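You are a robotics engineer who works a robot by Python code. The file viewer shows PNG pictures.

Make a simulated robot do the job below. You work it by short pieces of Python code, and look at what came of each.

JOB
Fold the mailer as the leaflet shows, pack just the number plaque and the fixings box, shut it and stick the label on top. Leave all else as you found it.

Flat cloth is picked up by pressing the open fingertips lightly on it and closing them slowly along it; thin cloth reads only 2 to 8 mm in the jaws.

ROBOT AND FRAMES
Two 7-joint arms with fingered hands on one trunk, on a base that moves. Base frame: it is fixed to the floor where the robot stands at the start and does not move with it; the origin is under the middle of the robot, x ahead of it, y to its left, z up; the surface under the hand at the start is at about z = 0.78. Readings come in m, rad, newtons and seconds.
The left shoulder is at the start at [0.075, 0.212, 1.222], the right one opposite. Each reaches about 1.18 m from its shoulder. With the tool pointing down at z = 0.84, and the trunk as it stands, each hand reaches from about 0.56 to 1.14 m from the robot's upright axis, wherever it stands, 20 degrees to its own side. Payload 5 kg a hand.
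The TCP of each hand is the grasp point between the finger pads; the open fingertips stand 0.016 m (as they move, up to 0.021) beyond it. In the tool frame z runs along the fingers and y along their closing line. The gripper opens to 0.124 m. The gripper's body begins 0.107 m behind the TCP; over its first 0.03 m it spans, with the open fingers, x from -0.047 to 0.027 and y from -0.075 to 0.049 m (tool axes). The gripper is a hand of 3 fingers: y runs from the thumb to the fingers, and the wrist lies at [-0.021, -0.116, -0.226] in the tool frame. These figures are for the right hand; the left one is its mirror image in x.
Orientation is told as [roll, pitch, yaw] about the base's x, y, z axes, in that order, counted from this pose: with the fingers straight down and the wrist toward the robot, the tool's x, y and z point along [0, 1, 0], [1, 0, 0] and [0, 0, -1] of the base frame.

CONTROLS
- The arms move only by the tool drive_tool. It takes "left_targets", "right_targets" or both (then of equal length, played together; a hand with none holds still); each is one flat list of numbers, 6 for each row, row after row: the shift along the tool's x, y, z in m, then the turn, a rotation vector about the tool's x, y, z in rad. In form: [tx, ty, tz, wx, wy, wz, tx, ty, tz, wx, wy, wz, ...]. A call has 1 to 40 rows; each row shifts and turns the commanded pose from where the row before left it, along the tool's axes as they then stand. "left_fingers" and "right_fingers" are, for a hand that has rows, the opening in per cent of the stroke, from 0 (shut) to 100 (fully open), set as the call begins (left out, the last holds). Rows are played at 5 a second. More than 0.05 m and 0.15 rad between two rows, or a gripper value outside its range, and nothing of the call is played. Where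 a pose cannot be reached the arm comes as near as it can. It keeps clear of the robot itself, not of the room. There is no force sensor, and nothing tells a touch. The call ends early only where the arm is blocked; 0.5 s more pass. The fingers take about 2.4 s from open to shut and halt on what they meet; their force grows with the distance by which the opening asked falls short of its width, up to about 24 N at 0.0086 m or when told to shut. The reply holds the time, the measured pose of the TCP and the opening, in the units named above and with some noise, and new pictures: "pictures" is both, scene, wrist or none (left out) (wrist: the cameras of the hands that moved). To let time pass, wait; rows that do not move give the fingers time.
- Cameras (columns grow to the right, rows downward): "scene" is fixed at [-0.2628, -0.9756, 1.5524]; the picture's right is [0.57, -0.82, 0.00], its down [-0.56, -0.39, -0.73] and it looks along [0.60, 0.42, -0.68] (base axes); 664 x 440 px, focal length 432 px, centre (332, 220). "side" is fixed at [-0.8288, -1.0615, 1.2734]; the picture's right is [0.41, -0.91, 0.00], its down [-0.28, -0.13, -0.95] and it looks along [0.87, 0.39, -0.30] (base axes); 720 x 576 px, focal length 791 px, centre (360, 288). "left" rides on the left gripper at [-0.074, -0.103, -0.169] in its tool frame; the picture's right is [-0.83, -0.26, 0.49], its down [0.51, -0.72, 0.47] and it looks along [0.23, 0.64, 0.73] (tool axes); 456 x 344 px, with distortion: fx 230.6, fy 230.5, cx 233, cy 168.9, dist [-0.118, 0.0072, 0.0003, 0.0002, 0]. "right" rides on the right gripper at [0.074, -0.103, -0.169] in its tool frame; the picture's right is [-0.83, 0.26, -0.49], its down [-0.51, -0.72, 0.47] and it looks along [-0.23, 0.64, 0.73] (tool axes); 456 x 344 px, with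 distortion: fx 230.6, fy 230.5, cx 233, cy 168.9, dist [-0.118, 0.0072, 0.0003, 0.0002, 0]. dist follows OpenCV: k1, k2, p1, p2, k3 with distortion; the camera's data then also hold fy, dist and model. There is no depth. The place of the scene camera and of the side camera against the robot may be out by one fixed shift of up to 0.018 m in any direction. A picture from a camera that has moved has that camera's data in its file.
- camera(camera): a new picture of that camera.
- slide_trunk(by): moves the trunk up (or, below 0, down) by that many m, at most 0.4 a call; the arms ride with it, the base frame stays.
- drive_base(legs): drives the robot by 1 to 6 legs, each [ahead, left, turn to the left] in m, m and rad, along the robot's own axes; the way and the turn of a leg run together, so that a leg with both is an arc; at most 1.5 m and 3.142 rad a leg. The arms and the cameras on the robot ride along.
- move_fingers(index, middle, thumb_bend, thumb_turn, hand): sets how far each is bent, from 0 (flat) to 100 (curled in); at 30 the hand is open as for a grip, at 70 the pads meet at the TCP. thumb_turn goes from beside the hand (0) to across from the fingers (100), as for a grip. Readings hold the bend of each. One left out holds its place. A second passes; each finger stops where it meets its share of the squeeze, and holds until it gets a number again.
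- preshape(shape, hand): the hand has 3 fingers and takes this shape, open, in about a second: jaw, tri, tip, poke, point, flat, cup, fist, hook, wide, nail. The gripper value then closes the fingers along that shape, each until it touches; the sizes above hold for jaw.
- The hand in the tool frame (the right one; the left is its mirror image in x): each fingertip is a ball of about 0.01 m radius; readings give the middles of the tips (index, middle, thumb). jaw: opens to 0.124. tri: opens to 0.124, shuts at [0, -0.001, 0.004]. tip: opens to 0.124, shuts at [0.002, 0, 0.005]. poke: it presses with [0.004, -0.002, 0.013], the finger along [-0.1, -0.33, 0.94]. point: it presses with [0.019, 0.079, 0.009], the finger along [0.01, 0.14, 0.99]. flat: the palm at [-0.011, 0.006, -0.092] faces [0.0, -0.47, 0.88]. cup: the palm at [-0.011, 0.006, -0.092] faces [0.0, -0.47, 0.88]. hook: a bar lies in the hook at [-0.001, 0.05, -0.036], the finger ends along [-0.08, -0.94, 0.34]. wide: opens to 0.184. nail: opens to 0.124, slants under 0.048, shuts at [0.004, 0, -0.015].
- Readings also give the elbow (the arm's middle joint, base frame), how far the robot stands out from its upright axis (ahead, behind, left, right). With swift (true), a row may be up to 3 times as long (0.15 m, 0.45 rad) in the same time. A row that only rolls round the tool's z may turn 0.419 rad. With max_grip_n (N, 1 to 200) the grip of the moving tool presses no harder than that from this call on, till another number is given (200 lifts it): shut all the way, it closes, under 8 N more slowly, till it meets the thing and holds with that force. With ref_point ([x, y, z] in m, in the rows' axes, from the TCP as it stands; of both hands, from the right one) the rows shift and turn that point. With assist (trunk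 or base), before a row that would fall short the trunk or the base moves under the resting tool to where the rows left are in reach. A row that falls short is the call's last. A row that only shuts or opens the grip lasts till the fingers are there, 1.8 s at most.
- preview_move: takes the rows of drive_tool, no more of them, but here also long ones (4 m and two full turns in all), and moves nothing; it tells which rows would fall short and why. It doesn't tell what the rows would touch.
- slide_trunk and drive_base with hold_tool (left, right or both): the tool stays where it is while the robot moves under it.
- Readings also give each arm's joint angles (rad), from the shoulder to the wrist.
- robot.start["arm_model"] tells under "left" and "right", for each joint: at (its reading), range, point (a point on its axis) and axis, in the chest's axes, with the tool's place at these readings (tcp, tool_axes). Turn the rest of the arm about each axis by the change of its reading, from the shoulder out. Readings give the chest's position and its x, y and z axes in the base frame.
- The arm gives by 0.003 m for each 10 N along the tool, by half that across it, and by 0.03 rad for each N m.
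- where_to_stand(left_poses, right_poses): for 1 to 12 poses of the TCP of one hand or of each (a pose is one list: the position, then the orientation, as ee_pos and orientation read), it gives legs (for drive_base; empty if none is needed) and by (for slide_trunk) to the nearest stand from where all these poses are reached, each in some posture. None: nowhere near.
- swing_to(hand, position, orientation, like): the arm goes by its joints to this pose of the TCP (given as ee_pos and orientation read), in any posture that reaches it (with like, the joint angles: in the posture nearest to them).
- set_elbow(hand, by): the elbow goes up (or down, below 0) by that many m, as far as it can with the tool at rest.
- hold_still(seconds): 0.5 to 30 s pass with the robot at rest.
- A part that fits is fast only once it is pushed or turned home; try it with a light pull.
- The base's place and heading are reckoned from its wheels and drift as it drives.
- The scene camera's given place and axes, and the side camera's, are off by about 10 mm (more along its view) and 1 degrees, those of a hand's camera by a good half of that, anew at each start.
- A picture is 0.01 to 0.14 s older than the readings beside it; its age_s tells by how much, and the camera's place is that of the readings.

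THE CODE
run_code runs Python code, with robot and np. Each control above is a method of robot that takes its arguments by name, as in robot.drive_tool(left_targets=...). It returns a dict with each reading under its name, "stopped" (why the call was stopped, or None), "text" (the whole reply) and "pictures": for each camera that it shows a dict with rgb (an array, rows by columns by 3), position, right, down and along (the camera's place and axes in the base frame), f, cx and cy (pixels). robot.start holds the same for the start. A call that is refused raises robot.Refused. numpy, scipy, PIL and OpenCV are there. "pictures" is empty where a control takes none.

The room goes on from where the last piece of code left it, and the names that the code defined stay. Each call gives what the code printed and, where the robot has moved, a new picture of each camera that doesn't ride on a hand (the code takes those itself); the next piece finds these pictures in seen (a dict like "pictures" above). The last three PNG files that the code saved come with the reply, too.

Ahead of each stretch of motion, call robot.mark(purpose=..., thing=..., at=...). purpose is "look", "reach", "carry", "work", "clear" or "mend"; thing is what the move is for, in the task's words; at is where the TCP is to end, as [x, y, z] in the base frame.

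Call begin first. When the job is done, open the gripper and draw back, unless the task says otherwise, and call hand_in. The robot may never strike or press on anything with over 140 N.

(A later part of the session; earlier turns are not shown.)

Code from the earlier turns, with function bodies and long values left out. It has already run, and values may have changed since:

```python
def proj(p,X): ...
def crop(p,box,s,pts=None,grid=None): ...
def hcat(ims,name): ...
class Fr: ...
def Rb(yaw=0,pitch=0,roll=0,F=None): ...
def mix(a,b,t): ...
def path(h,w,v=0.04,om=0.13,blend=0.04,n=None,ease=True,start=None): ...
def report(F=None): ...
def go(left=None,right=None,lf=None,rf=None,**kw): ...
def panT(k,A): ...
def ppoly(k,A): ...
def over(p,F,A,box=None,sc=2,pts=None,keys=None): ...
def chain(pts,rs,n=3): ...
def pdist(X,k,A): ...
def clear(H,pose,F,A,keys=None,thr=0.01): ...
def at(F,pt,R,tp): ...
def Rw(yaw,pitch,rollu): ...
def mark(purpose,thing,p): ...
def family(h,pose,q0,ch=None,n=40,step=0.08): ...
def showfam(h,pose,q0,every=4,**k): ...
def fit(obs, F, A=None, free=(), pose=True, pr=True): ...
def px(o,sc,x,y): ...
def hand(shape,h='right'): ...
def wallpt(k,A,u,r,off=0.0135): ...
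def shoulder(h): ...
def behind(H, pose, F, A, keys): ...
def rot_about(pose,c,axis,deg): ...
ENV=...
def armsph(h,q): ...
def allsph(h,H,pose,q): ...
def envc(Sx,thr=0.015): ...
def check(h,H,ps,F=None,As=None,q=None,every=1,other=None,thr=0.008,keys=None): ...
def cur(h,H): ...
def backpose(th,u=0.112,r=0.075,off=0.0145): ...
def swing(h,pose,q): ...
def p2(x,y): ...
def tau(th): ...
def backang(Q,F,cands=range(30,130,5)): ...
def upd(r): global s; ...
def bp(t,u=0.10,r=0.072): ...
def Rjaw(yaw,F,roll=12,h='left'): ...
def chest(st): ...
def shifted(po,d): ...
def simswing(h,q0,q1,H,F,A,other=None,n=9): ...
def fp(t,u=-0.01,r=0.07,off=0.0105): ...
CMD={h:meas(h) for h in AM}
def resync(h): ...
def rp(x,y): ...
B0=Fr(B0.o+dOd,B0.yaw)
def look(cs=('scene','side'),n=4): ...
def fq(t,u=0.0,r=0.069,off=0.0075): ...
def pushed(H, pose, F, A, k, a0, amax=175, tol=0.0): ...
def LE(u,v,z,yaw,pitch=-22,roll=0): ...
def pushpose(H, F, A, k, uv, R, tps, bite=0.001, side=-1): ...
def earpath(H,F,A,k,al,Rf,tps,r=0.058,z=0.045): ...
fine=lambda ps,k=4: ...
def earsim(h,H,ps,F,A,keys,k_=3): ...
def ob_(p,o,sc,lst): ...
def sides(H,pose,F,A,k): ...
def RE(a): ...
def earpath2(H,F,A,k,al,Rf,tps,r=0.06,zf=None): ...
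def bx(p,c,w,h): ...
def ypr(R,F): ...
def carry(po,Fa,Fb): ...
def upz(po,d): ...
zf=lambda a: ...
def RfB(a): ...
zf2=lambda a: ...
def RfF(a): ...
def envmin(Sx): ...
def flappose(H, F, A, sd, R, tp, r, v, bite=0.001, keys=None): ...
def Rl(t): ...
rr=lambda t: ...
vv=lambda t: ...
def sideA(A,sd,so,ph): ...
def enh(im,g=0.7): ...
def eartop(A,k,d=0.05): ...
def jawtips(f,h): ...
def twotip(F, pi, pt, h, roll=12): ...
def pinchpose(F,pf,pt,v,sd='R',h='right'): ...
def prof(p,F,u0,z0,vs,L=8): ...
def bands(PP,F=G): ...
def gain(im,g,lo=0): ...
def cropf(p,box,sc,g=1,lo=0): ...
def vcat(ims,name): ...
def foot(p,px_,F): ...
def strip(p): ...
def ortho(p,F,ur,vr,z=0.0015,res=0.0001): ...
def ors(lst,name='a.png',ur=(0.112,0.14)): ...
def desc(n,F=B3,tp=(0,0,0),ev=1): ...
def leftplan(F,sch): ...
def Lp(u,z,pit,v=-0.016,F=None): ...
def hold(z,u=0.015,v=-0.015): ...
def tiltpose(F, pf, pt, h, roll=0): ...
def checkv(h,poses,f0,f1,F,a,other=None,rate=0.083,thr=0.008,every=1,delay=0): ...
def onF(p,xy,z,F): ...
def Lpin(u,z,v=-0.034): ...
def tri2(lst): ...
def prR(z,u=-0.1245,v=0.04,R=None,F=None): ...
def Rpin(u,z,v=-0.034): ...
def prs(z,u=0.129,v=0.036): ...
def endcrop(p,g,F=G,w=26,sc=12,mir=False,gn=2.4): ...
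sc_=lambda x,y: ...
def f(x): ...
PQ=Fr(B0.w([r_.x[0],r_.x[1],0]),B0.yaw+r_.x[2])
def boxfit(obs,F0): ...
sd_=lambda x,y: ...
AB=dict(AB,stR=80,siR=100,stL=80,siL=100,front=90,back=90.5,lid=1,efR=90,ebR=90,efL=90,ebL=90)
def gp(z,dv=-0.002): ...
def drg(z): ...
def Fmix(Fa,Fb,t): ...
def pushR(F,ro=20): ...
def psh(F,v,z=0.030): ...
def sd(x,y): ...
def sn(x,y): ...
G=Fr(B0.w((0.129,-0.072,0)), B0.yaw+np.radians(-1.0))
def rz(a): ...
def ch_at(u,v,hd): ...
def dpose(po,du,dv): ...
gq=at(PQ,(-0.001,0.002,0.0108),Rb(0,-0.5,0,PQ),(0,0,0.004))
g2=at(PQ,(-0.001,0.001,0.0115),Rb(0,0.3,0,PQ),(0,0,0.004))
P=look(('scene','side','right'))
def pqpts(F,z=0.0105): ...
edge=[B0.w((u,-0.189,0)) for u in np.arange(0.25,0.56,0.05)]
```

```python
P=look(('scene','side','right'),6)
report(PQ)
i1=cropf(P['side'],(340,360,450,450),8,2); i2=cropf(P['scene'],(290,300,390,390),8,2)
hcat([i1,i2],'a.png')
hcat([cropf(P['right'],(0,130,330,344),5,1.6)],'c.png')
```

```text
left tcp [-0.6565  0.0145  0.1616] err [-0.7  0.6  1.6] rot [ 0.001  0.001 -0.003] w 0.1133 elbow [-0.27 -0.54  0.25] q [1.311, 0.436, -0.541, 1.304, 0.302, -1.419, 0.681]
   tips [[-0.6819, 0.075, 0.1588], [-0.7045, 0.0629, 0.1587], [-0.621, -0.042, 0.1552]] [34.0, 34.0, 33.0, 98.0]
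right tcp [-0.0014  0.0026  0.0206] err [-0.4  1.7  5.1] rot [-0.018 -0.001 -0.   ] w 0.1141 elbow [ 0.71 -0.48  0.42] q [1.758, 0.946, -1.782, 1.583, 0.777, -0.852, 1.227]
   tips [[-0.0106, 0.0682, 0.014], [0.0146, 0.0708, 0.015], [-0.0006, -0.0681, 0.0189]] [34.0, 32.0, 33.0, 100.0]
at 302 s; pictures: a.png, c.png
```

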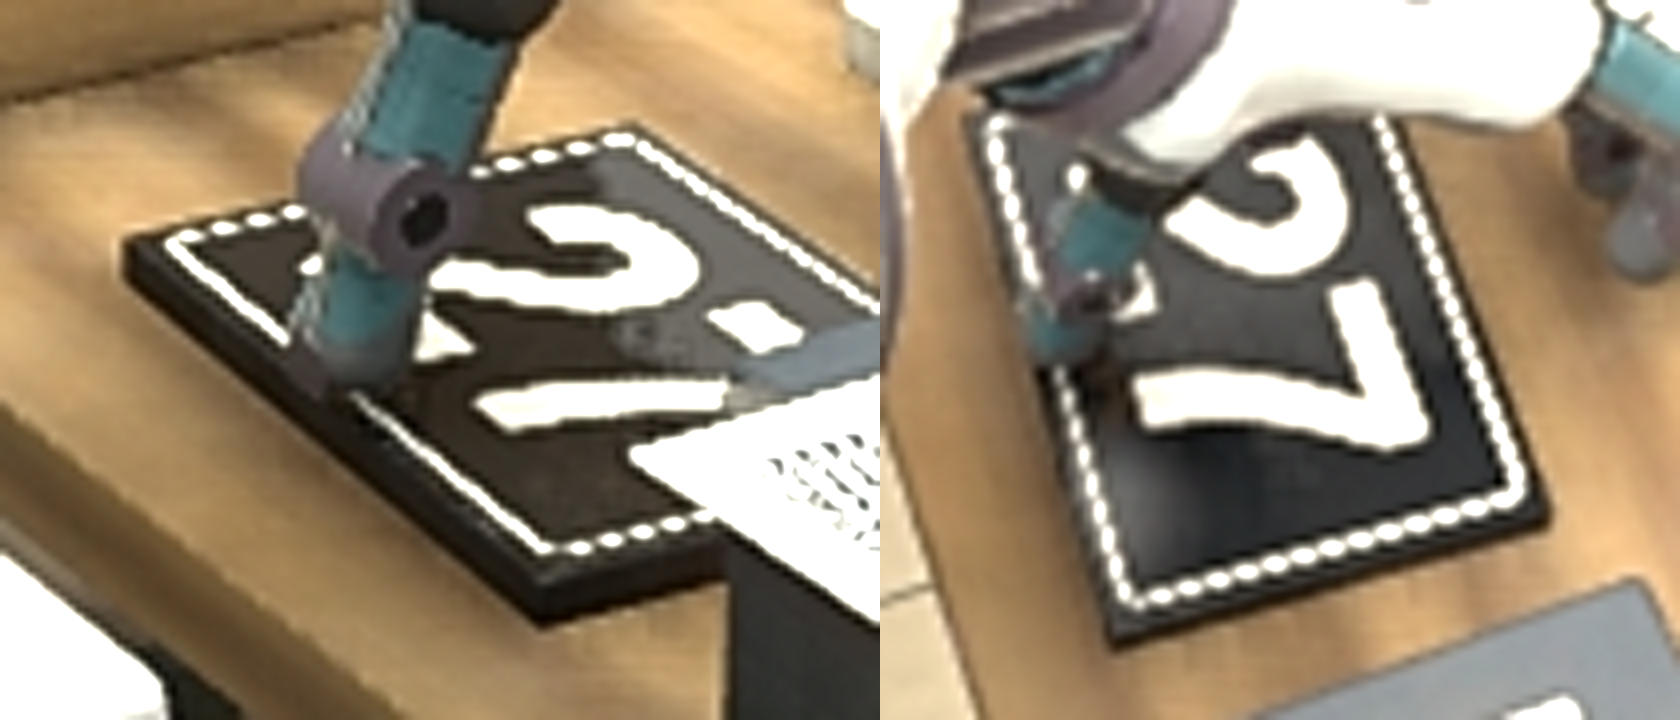

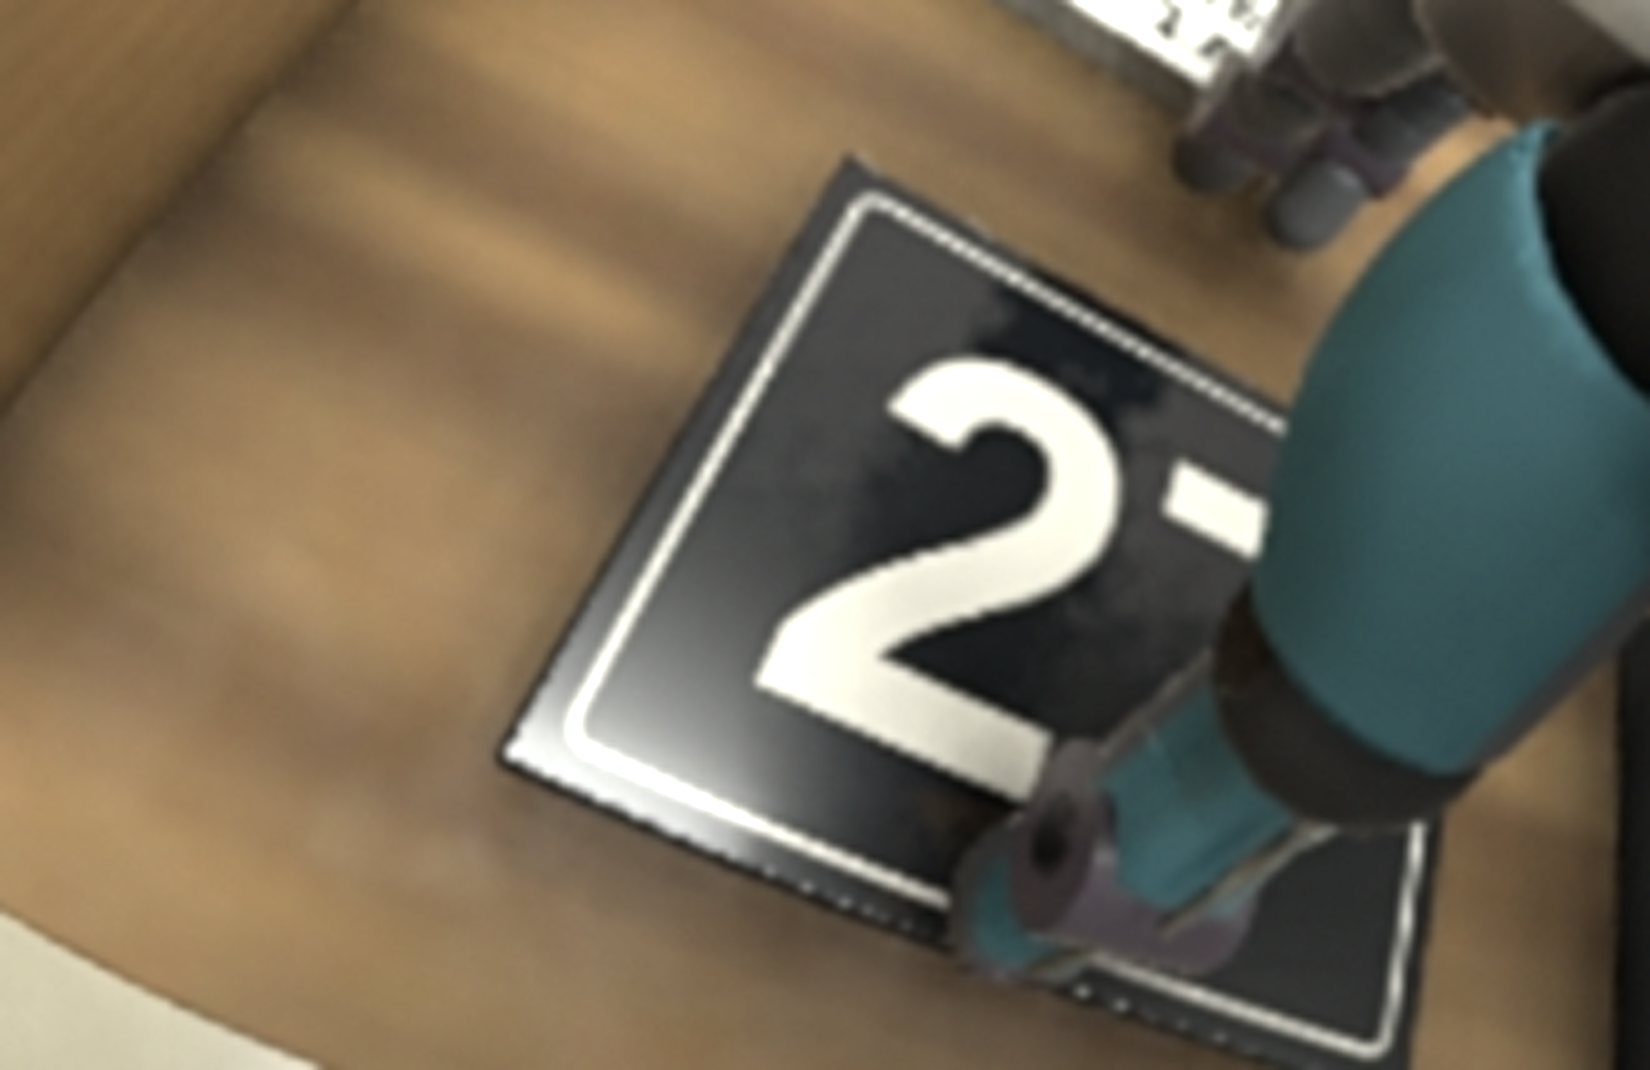

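```python
from scipy.optimize import least_squares
def sd(x,y): return (340+x/8-0.5,360+y/8-0.5)
def sn(x,y): return (290+(x-880)/8-0.5,300+y/8-0.5)
obs=[(P['side'],(-1,-1,1),sd(122,243)),(P['side'],(-1,-1,0),sd(124,280)),(P['side'],(1,-1,1),sd(538,583)),(P['side'],(1,-1,0),sd(540,628)),(P['side'],(-1,1,1),sd(635,120)),
     (P['scene'],(-1,-1,1),sn(962,115)),(P['scene'],(1,-1,0),sn(1115,652)),(P['scene'],(1,1,0),sn(1548,525)),(P['scene'],(1,1,1),sn(1548,502))]
def rectfit(obs,x0,hw,hh,t,free_t=False):
    def f(x):
        F=Fr(B0.w((x[0],x[1],0)),B0.yaw+x[2]); tt=x[3] if free_t else t
        return np.concatenate([np.array(proj(p,F.w((a*hw,b*hh,c*tt))))[:2].ravel()-np.array(q) for p,(a,b,c),q in obs])
    r_=least_squares(f,list(x0)+([t] if free_t else []))
    print(r_.x.round(4),np.degrees(r_.x[2]).round(1),r_.fun.round(1))
    return Fr(B0.w((r_.x[0],r_.x[1],0)),B0.yaw+r_.x[2])
PQ2=rectfit(obs,(0.43,-0.09,0),0.074,0.0538,0.0105,True)
for q in [sd(0,400),sd(400,720)]: print(onF(P['side'],q,0,B0))
for q in [sn(880,390),sn(985,720)]: print(onF(P['scene'],q,0,B0))
for q in [(0,130+912/5),(320/5,344)]: print(onF(P['right'],q,0,B0))
for q in [(505/5,130+755/5),(850/5,130+155/5)]: print(PQ2.l(B0.w(onF(P['right'],q,0.01,B0))))
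report(PQ2)
```

```text
[ 0.4239 -0.0973 -0.0647  0.0093] -3.7 [ 0.3 -0.4  0.1  0.9  0.2 -0.2 -0.1  0.6 -0.7  0.7  0.5 -0.6 -0.  -0.6
 -0.1 -0.1  0.2  0.4]
[ 0.3745 -0.1883  0.    ]
[ 0.5062 -0.1906  0.    ]
[ 0.4111 -0.1888  0.    ]
[ 0.5003 -0.1894  0.    ]
[ 0.3012 -0.1853  0.    ]
[ 0.3453 -0.1855  0.    ]
[-0.0700882  -0.05014856  0.01      ]
[-0.07034179  0.05886343  0.01      ]
left tcp [-0.6539  0.0458  0.1616] err [-0.7  0.6  1.6] rot [ 0.001  0.001 -0.003] w 0.1133 elbow [-0.27 -0.54  0.25] q [1.311, 0.436, -0.541, 1.304, 0.302, -1.419, 0.681]
   tips [[-0.6794, 0.1062, 0.1588], [-0.7019, 0.094, 0.1587], [-0.6183, -0.0107, 0.1552]] [34.0, 34.0, 33.0, 98.0]
right tcp [0.0013 0.0351 0.0206] err [-0.4  1.7  5.1] rot [-0.018 -0.001 -0.   ] w 0.1141 elbow [ 0.71 -0.48  0.42] q [1.758, 0.946, -1.782, 1.583, 0.777, -0.852, 1.227]
   tips [[-0.0081, 0.1006, 0.014], [0.0171, 0.1033, 0.015], [0.0022, -0.0356, 0.0189]] [34.0, 32.0, 33.0, 100.0]
at 302 s; pictures: none, as the robot has not moved
```

```python
ii,mm,tt=jawtips(0.92,'right'); fm=(ii+mm)/2
def PF(v,yaw,u=0.4255): return Fr(B0.w((u,v,0)),B0.yaw+np.radians(yaw))
def fpz(F,v,z,pitch,roll=0): return at(F,(0.0018,v,z),Rb(0,pitch,roll,F),fm)
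Pa=PF(-0.0973,-3.7); Pe=PF(-0.148,0)
wr=[fpz(Pa,0.097,0.0135,-4.5),fpz(Pa,0.066,0.0118,-4),fpz(PF(-0.113,-2.5),0.0643,0.0118,0),fpz(PF(-0.131,-1),0.0643,0.0118,0.3),fpz(Pe,0.0643,0.0115,7)]
pr_=path('right',wr,v=0.009,om=0.05,blend=0.004)
print(len(pr_))
H92=hand(0.92,'right')
ENV['plaque']=([0.35,-0.2,0],[0.351,-0.199,0.001])
check('right',H92,pr_,G,AB,thr=0.03,every=2)
for po in pr_: print(B0.l(po[0]+po[1]@tt).round(4),B0.l(po[0]+po[1]@ii).round(4),B0.l(po[0]+po[1]@mm).round(4))
```

```text
13
0  m0.78 q [ 1.8  0.9 -1.8  1.6  0.8 -0.9  1.2] el [ 0.71 -0.48  0.42] {'table': (2, 9), 'led': (0, 7)}
2  m0.78 q [ 1.8  0.9 -1.8  1.6  0.9 -0.9  1.2] el [ 0.71 -0.48  0.43] {'table': (2, 9), 'led': (7, 6)}
4  m0.77 q [ 1.8  1.  -1.8  1.6  0.8 -0.9  1.2] el [ 0.72 -0.49  0.43] {'table': (2, 9)}
6  m0.77 q [ 1.7  1.  -1.8  1.7  0.7 -0.9  1.3] el [ 0.73 -0.5   0.42] {'table': (1, 9)}
8  m0.74 q [ 1.7  1.  -1.8  1.8  0.7 -0.9  1.3] el [ 0.74 -0.51  0.42] {'table': (1, 9)}
10  m0.68 q [ 1.7  1.1 -1.8  1.8  0.5 -0.9  1.4] el [ 0.75 -0.53  0.42] {'table': (1, 9)}
12  m0.64 q [ 1.7  1.1 -1.8  1.9  0.4 -0.9  1.5] el [ 0.76 -0.54  0.41] {'table': (1, 9)}
[ 0.4228 -0.1318  0.0175] [0.4223 0.0016 0.0125] [0.4472 0.001  0.0116]
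[ 0.4215 -0.1343  0.0251] [ 0.4212 -0.0013  0.0137] [ 0.4461 -0.002   0.0127]
[ 0.4208 -0.1428  0.0255] [ 0.4205 -0.0098  0.0135] [ 0.4454 -0.0105  0.0125]
[ 0.4203 -0.1513  0.0247] [ 0.4199 -0.0183  0.013 ] [ 0.4449 -0.019   0.012 ]
[ 0.4197 -0.1598  0.0239] [ 0.4194 -0.0268  0.0125] [ 0.4443 -0.0275  0.0116]
[ 0.4197 -0.1683  0.0214] [ 0.4188 -0.0351  0.0123] [ 0.4437 -0.0357  0.0113]
[ 0.4203 -0.1767  0.0171] [ 0.4181 -0.0432  0.0123] [ 0.443  -0.0436  0.0113]
[ 0.421  -0.1851  0.0141] [ 0.4174 -0.0516  0.0123] [ 0.4423 -0.0517  0.0113]
[ 0.4219 -0.1937  0.0137] [ 0.4166 -0.0602  0.0123] [ 0.4415 -0.06    0.0113]
[ 0.4227 -0.2021  0.0116] [ 0.4158 -0.0687  0.0122] [ 0.4408 -0.0682  0.0113]
[ 0.4232 -0.2089  0.0052] [ 0.4154 -0.0758  0.0121] [ 0.4403 -0.075   0.0112]
[ 4.236e-01 -2.141e-01  1.000e-04] [ 0.415  -0.0814  0.012 ] [ 0.4399 -0.0804  0.0111]
[ 0.4238 -0.2167 -0.0024] [ 0.4148 -0.0842  0.0119] [ 0.4398 -0.0832  0.0111]
at 302 s; pictures: none, as the robot has not moved
```

```python
mark('mend','number plaque',wr[-1][0])
r=go(right=pr_,rf=92)
report(Pe)
P=look(('scene','side','right'),3)
hcat([crop(P['side'],(290,320,490,470),4.5,pqpts(Pe,0.0095)+edge),crop(P['right'],(0,0,456,344),2,pqpts(Pe,0.0095)+edge)],'c.png')
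hcat([crop(P['scene'],(240,260,410,430),5,pqpts(Pe,0.0095)+edge)],'a.png')
```

```text
left tcp [-0.6522  0.1381  0.1621] err [-1.7  0.1  2.1] rot [ 0.001  0.001 -0.003] w 0.1132 elbow [-0.27 -0.54  0.25] q [1.312, 0.436, -0.541, 1.306, 0.304, -1.421, 0.679]
   tips [[-0.6738, 0.2001, 0.1593], [-0.6971, 0.1893, 0.1592], [-0.6204, 0.0795, 0.1557]] [34.0, 34.0, 33.0, 98.0]
right tcp [-0.0008 -0.0032  0.0078] err [ 0.9 -0.9 -0.1] rot [ 0.002  0.002 -0.003] w 0.1142 elbow [ 0.76 -0.54  0.41] q [1.665, 1.093, -1.789, 1.874, 0.393, -0.873, 1.485]
   tips [[-0.0094, 0.0667, 0.0128], [0.0144, 0.0643, 0.0109], [-0.0005, -0.0704, -0.0036]] [31.0, 33.0, 34.0, 98.0]
at 305 s; pictures: scene, side, c.png, a.png
```

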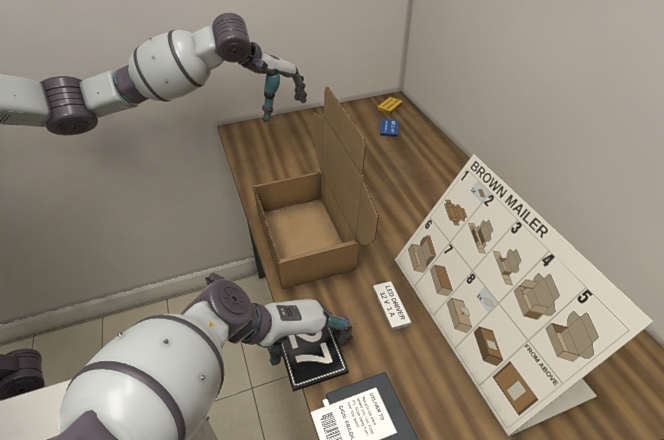

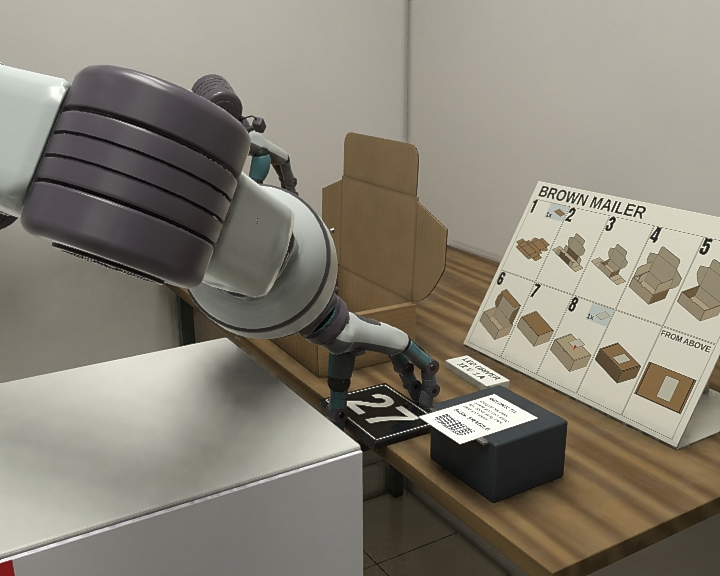

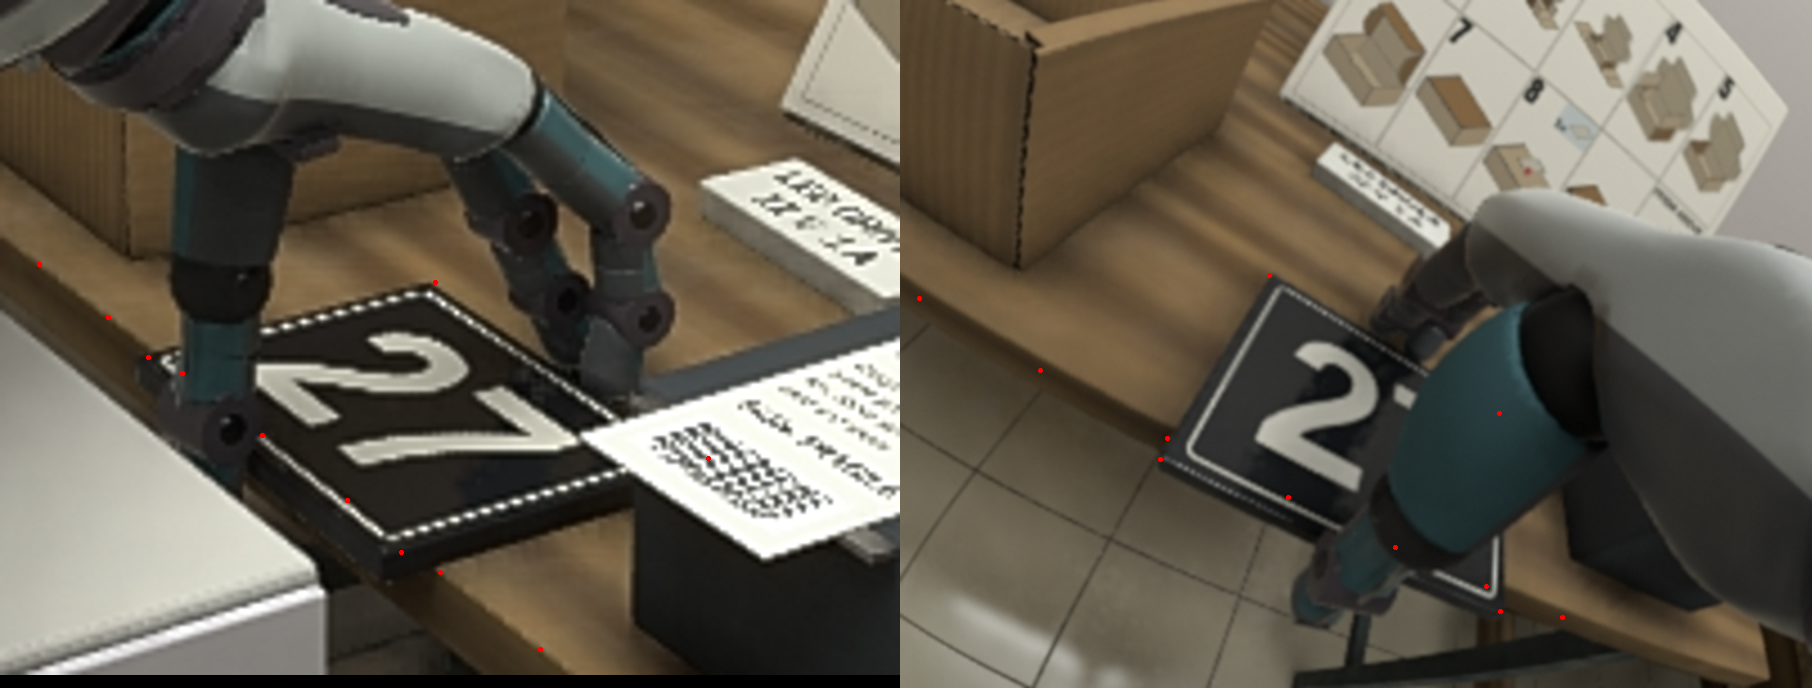

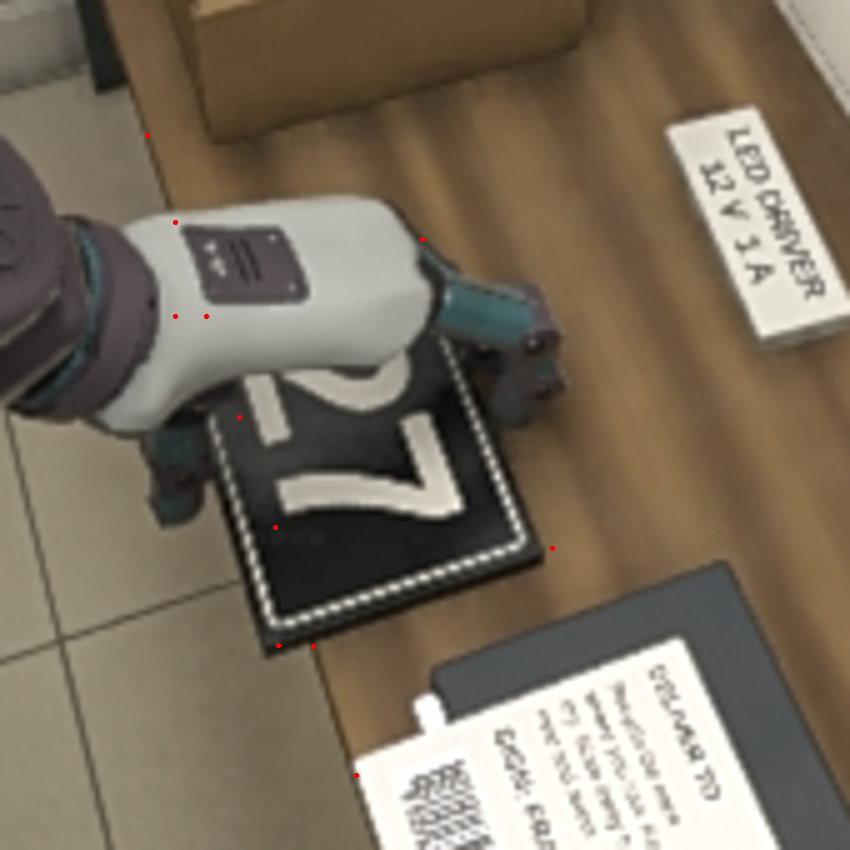

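```python
Pe=PF(-0.1485,-0.5,0.4235)
g3=fpz(Pe,0.0635,0.0095,7,-2.5); g4=fpz(Pe,0.063,0.0045,7,-2.5)
mark('reach','number plaque',g4[0])
r=go(right=[mix(CMD['right'],g3,0.5),g3,mix(g3,g4,0.5),g4],rf=88)
report(Pe)
r=go(right=[g4]*3,rf=68)
report(Pe)
P=look(('side','right'),3)
hcat([cropf(P['side'],(300,340,450,460),6,1.6),crop(P['right'],(0,0,456,344),2)],'c.png')
```

```text
left tcp [-0.6507  0.132   0.1625] err [-1.  -0.9  2.5] rot [ 0.001  0.001 -0.003] w 0.1132 elbow [-0.27 -0.54  0.25] q [1.312, 0.436, -0.541, 1.306, 0.304, -1.421, 0.681]
   tips [[-0.6727, 0.1938, 0.1597], [-0.6959, 0.1828, 0.1596], [-0.6183, 0.0736, 0.1561]] [34.0, 34.0, 33.0, 98.0]
right tcp [-0.0025 -0.0047  0.0047] err [-0.6 -1.1  4. ] rot [ 0.017 -0.003 -0.001] w 0.1096 elbow [ 0.75 -0.54  0.4 ] q [1.655, 1.073, -1.787, 1.883, 0.353, -0.939, 1.496]
   tips [[-0.0119, 0.0609, 0.008], [0.0135, 0.0625, 0.0114], [-0.0021, -0.0682, -0.0086]] [35.0, 34.0, 35.0, 99.0]
left tcp [-0.6506  0.1321  0.1628] err [-0.9 -0.7  2.8] rot [ 0.001  0.001 -0.003] w 0.1132 elbow [-0.27 -0.54  0.25] q [1.312, 0.436, -0.541, 1.306, 0.304, -1.421, 0.679]
   tips [[-0.6727, 0.1939, 0.16], [-0.6959, 0.183, 0.1599], [-0.6183, 0.0738, 0.1564]] [34.0, 34.0, 33.0, 98.0]
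right tcp [-0.0026 -0.0044  0.0045] err [-0.7 -0.8  3.8] rot [ 0.022 -0.004  0.001] w 0.1035 elbow [ 0.76 -0.53  0.4 ] q [1.653, 1.073, -1.787, 1.883, 0.344, -0.937, 1.499]
   tips [[-0.011, 0.0602, 0.0089], [0.0135, 0.0619, 0.0111], [-0.0035, -0.062, -0.0083]] [34.0, 34.0, 40.0, 98.0]
at 308 s; pictures: scene, side, c.png
```

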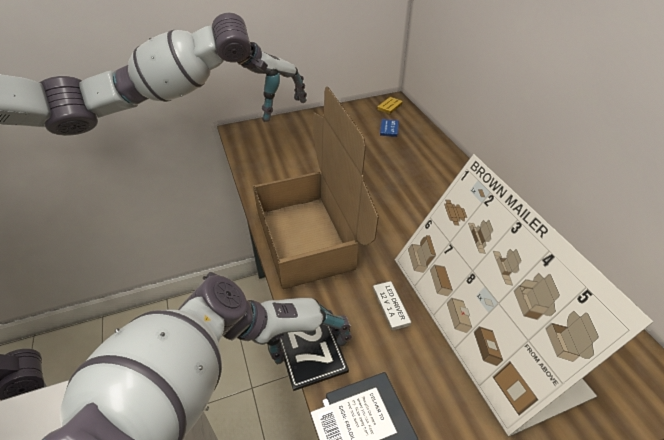

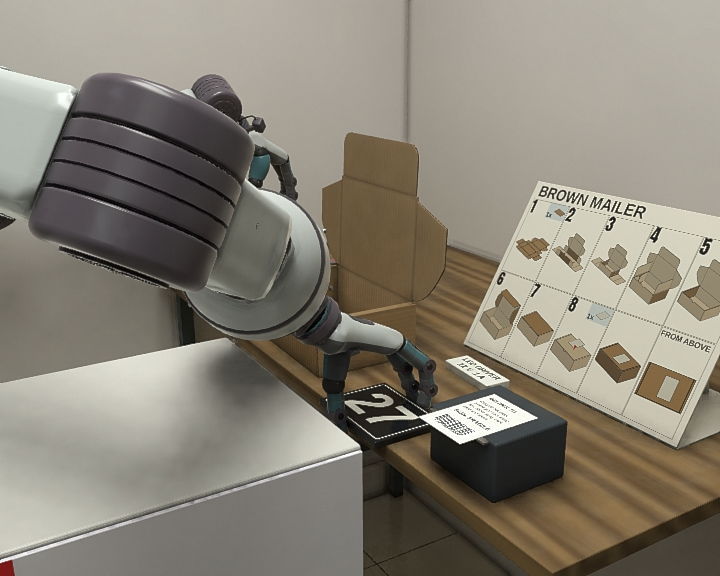

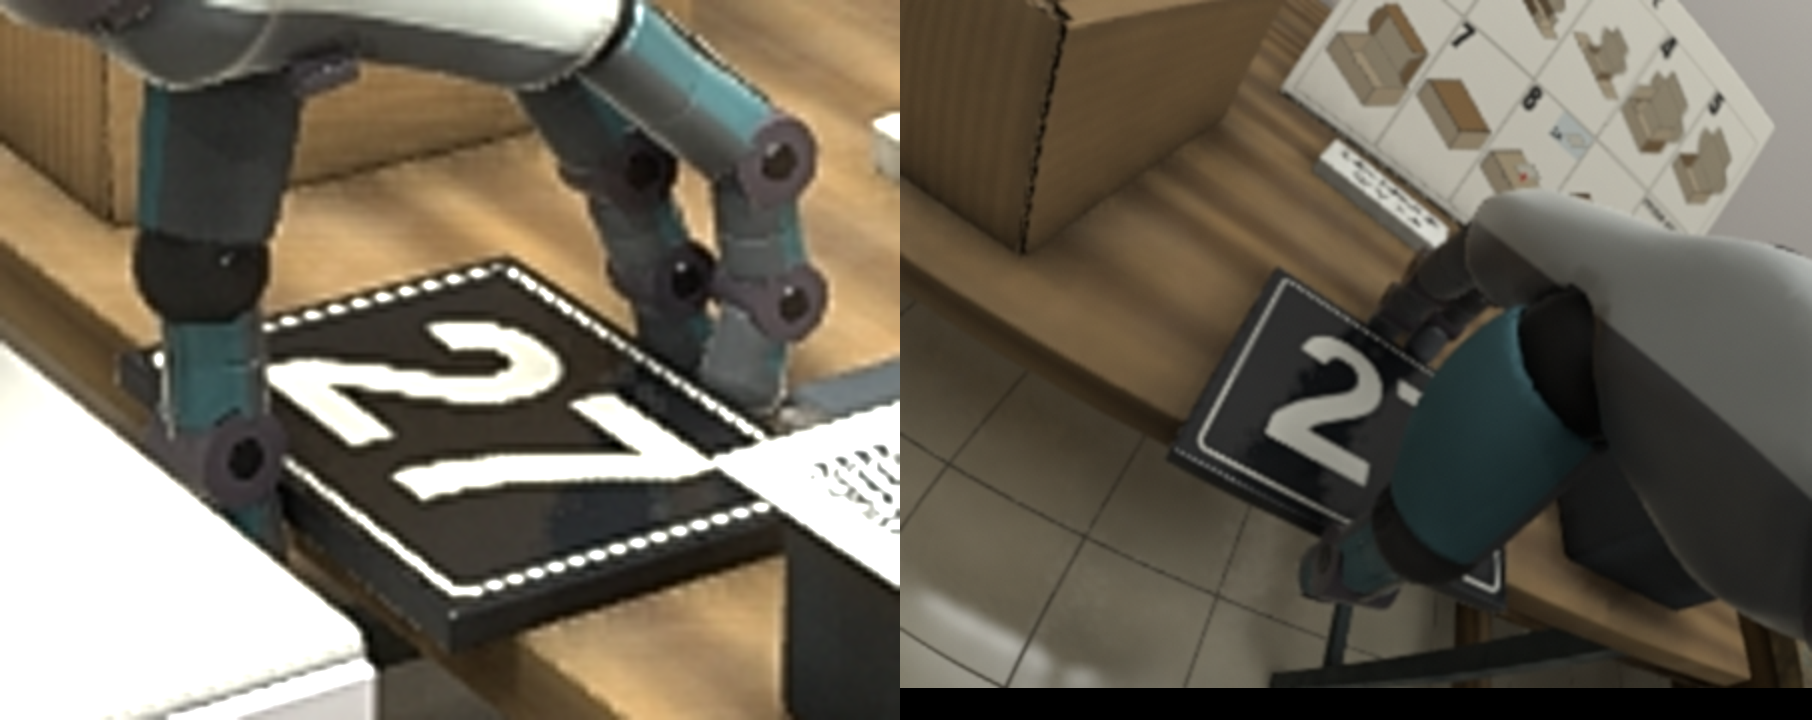

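```python
g5=fpz(Pe,0.0625,0.0095,8.2,-2.5)
mark('carry','number plaque',upz(g5,0.012)[0])
r=go(right=[mix(g4,g5,0.5),g5]+[upz(g5,d) for d in (0.003,0.007,0.012)])
report(Pe)
P=look(('side','right'),2)
hcat([cropf(P['side'],(300,330,450,450),6,1.6),crop(P['right'],(0,0,456,344),2)],'c.png')
```

```text
left tcp [-0.6496  0.1347  0.1614] err [0.  1.9 1.4] rot [ 0.001  0.001 -0.003] w 0.1132 elbow [-0.27 -0.54  0.24] q [1.318, 0.438, -0.539, 1.309, 0.304, -1.424, 0.679]
   tips [[-0.6717, 0.1965, 0.1586], [-0.6949, 0.1856, 0.1585], [-0.6173, 0.0764, 0.155]] [34.0, 34.0, 33.0, 98.0]
right tcp [-0.001  -0.0047  0.0152] err [ 1.  -0.6 -1.1] rot [0.001 0.001 0.002] w 0.1029 elbow [ 0.76 -0.54  0.41] q [1.689, 1.087, -1.805, 1.906, 0.365, -0.941, 1.494]
   tips [[-0.0082, 0.059, 0.019], [0.0159, 0.0587, 0.0201], [-0.0002, -0.0638, 0.0019]] [35.0, 35.0, 41.0, 98.0]
at 309 s; pictures: scene, side, c.png
```

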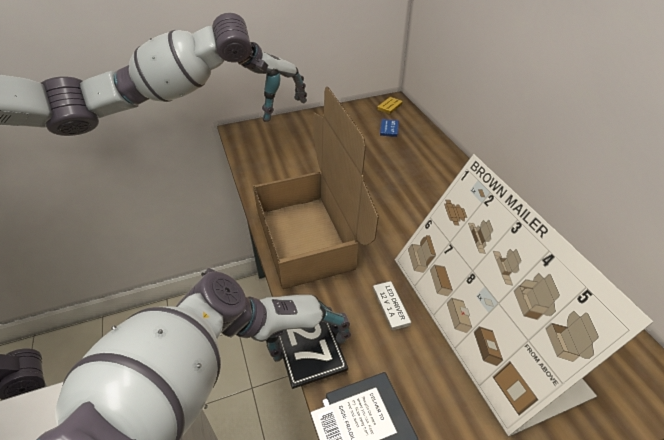

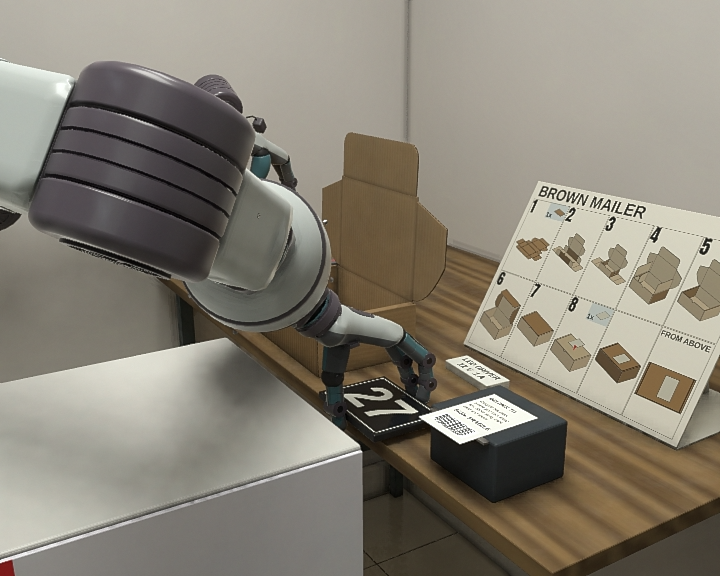

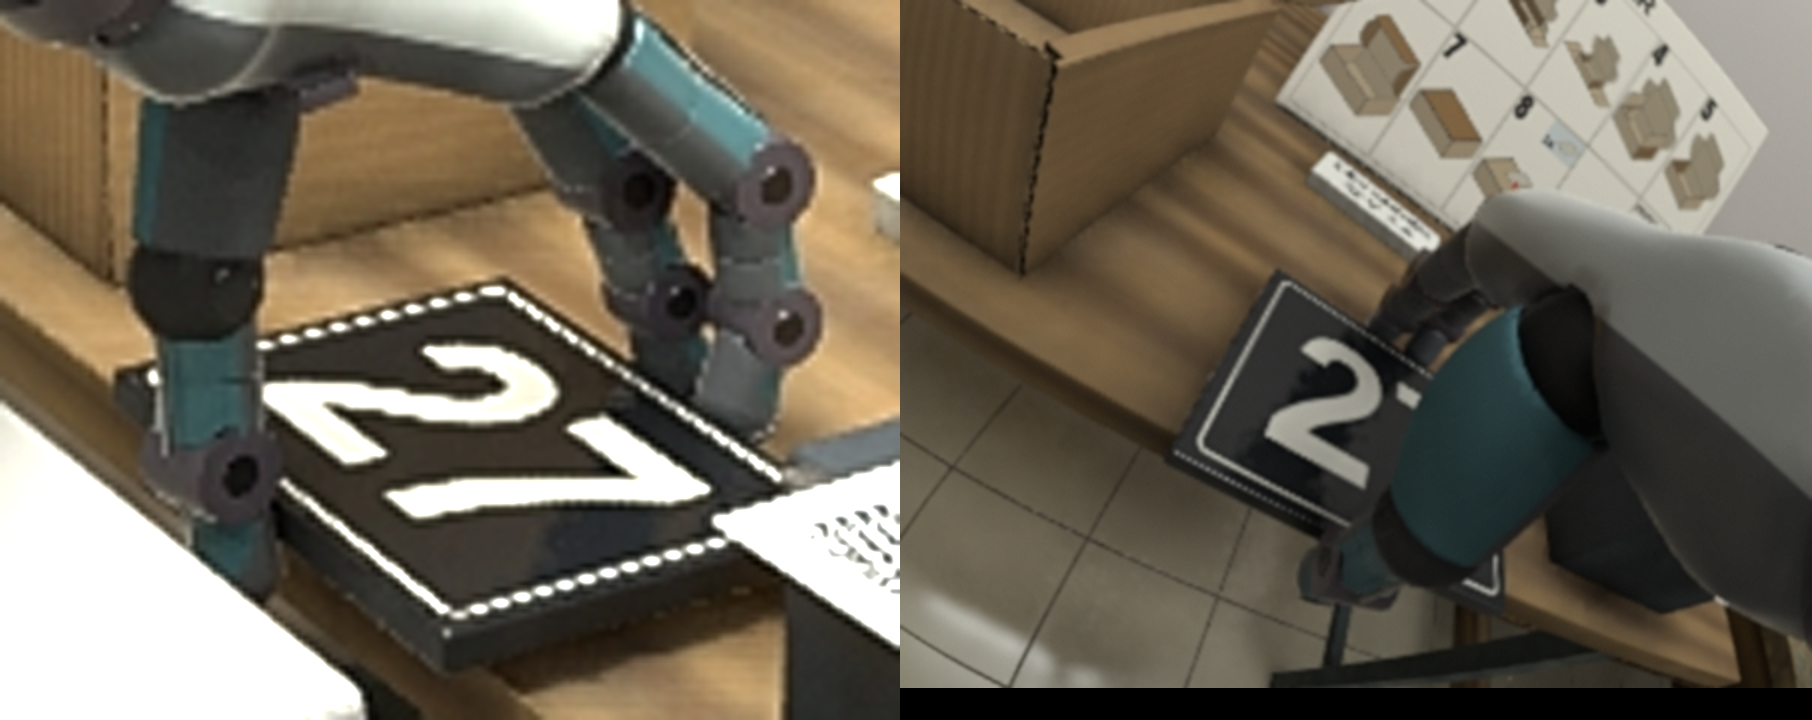

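```python
import cv2
Pa_=look(('right',),6)['right']
r=robot.hold_still(seconds=2); upd(r)
Pb_=look(('right',),6)['right']
report(Pe)
def shift(a,b,box):
    x0,y0,x1,y1=box
    A=np.float32(np.asarray(a['rgb'],float).mean(2)[y0:y1,x0:x1]); Bm=np.float32(np.asarray(b['rgb'],float).mean(2)[y0:y1,x0:x1])
    W=np.eye(2,3,dtype=np.float32)
    cc,W=cv2.findTransformECC(A,Bm,W,cv2.MOTION_TRANSLATION,(3,200,1e-6))
    return W[:,2].round(2),round(cc,3)
print(shift(Pa_,Pb_,(180,135,240,200)),shift(Pa_,Pb_,(140,205,235,250)),shift(P['right'],Pb_,(180,135,240,200)))
# carry plan
PB=Fr(G.w((0.027,0.0,0)),G.yaw)
def fb(z,pitch,v=0.0625,F=None,roll=-2.5): return fpz(F or PB,v,z,pitch,roll)
Pm=Fr(B0.w((0.37,-0.135,0)),B0.yaw)
Pm2=Fr(B0.w((0.30,-0.10,0)),B0.yaw)
wr=[fb(0.075,8.2,F=Pe),fb(0.135,8.2,F=Pm),fb(0.135,8.2,F=Pm2),fb(0.13,8.2,v=0.063)]
pr_=path('right',wr,v=0.022,om=0.05,blend=0.04)
H85=hand(0.85,'right')
print(len(pr_)); check('right',H85,pr_,G,AB,thr=0.03,every=2)
```

```text
left tcp [-0.6508  0.1343  0.1613] err [-1.1  1.5  1.3] rot [ 0.001  0.001 -0.003] w 0.1132 elbow [-0.27 -0.54  0.24] q [1.316, 0.438, -0.539, 1.309, 0.304, -1.424, 0.679]
   tips [[-0.6729, 0.1961, 0.1585], [-0.6961, 0.1852, 0.1584], [-0.6184, 0.076, 0.1549]] [34.0, 34.0, 33.0, 98.0]
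right tcp [-0.0008 -0.0054  0.0151] err [ 1.1 -1.4 -1.2] rot [-0.001  0.001  0.002] w 0.1023 elbow [ 0.76 -0.53  0.41] q [1.688, 1.086, -1.805, 1.904, 0.365, -0.941, 1.494]
   tips [[-0.0102, 0.0586, 0.0187], [0.0161, 0.058, 0.0198], [-0.0004, -0.0646, 0.0033]] [35.0, 35.0, 41.0, 98.0]
(array([-0.12, -0.19], dtype=float32), 0.995) (array([0.3 , 0.48], dtype=float32), 0.991) (array([-0.11, -0.19], dtype=float32), 0.995)
18
0  m0.59 q [ 1.7  1.1 -1.8  1.9  0.4 -1.   1.5] el [ 0.76 -0.54  0.42] {}
2  m0.55 q [ 1.8  1.1 -1.8  2.   0.5 -1.   1.4] el [ 0.76 -0.54  0.43] {}
4  m0.53 q [ 1.8  1.1 -1.8  2.   0.5 -1.1  1.4] el [ 0.76 -0.52  0.44] {}
6  m0.54 q [ 1.8  1.  -1.7  2.   0.6 -1.1  1.4] el [ 0.74 -0.5   0.45] {}
8  m0.59 q [ 1.8  0.9 -1.7  1.9  0.6 -1.1  1.4] el [ 0.71 -0.47  0.44] {}
10  m0.64 q [ 1.8  0.8 -1.7  1.9  0.6 -1.2  1.4] el [ 0.67 -0.45  0.44] {'front': (27, 29, 'in'), 'efR': (25, 29, 'out'), 'soR': (21, 29, 'out'), 'stR': (21, 29, 'out'), 'siR': (26, 29, 'in')}
12  m0.69 q [ 1.8  0.8 -1.7  1.8  0.6 -1.2  1.5] el [ 0.64 -0.42  0.44] {'front': (18, 29, 'in'), 'efR': (24, 29, 'in'), 'soR': (23, 29, 'in'), 'stR': (17, 29, 'out'), 'siR': (17, 29, 'out')}
14  m0.74 q [ 1.8  0.7 -1.7  1.8  0.6 -1.2  1.5] el [ 0.61 -0.4   0.43] {'front': (19, 29, 'in'), 'lid': (23, 6, 'in')}
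16  m0.75 q [ 1.8  0.6 -1.7  1.7  0.6 -1.3  1.5] el [ 0.57 -0.39  0.43] {'front': (22, 29, 'in'), 'lid': (17, 6, 'in')}
17  m0.74 q [ 1.8  0.6 -1.7  1.7  0.6 -1.3  1.5] el [ 0.56 -0.39  0.43] {'front': (23, 29, 'in'), 'lid': (15, 6, 'in')}
at 311 s; pictures: scene, side
```

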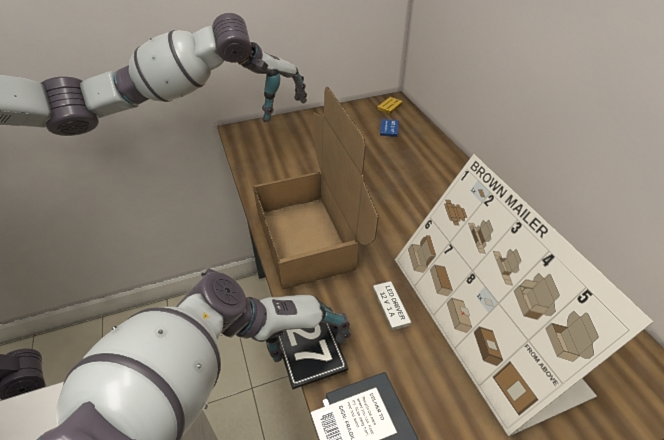

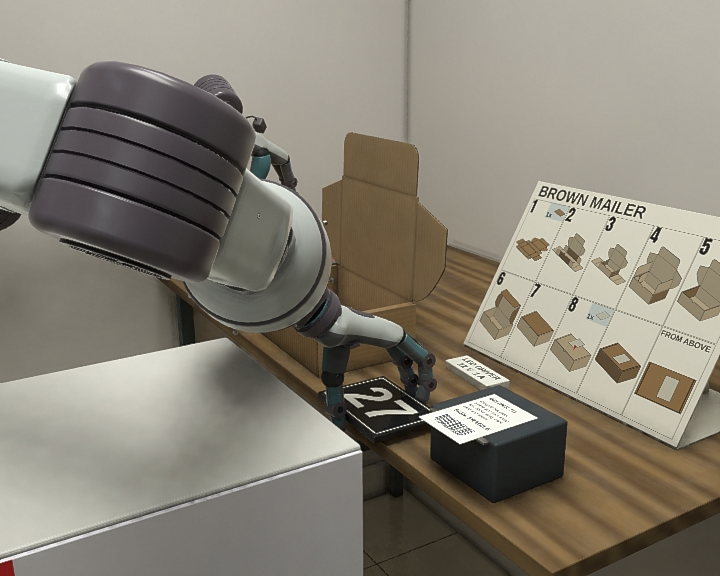

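```python
wr[-1]=fb(0.118,8.2,v=0.063)
wr=wr[:-1]+[fb(0.133,8.2,v=0.062,F=Fr(G.w((0.045,0,0)),G.yaw)),wr[-1]]
pr_=path('right',wr,v=0.024,om=0.05,blend=0.03)
mark('carry','number plaque',wr[-1][0])
r=go(right=pr_)
report(G)
P=look(('scene','side','right'),1)
print(shift(Pb_,P['right'],(180,135,240,200)))
hcat([over(P['side'],G,AB,box=(230,200,450,400),sc=4,keys=['soL','soR','front']),over(P['right'],G,AB,sc=2,keys=['soL','siL','front','back'])],'c.png')
```

```text
left tcp [-0.3562  0.0572  0.1612] err [-1.2  1.4  1.2] rot [ 0.001  0.001 -0.003] w 0.1132 elbow [-0.27 -0.54  0.25] q [1.314, 0.436, -0.541, 1.307, 0.304, -1.422, 0.679]
   tips [[-0.3788, 0.1188, 0.1584], [-0.4019, 0.1077, 0.1583], [-0.3234, -0.0008, 0.1548]] [34.0, 34.0, 33.0, 98.0]
right tcp [ 0.0246 -0.0039  0.1126] err [-0.5 -0.3 -0.2] rot [ 0.003 -0.001  0.001] w 0.1014 elbow [ 0.57 -0.39  0.42] q [1.812, 0.581, -1.702, 1.691, 0.578, -1.257, 1.492]
   tips [[0.0152, 0.0601, 0.1164], [0.0415, 0.0595, 0.1176], [0.025, -0.063, 0.1006]] [35.0, 35.0, 41.0, 98.0]
(array([-0.13, -0.35], dtype=float32), 0.923)
at 316 s; pictures: scene, side, c.png
```

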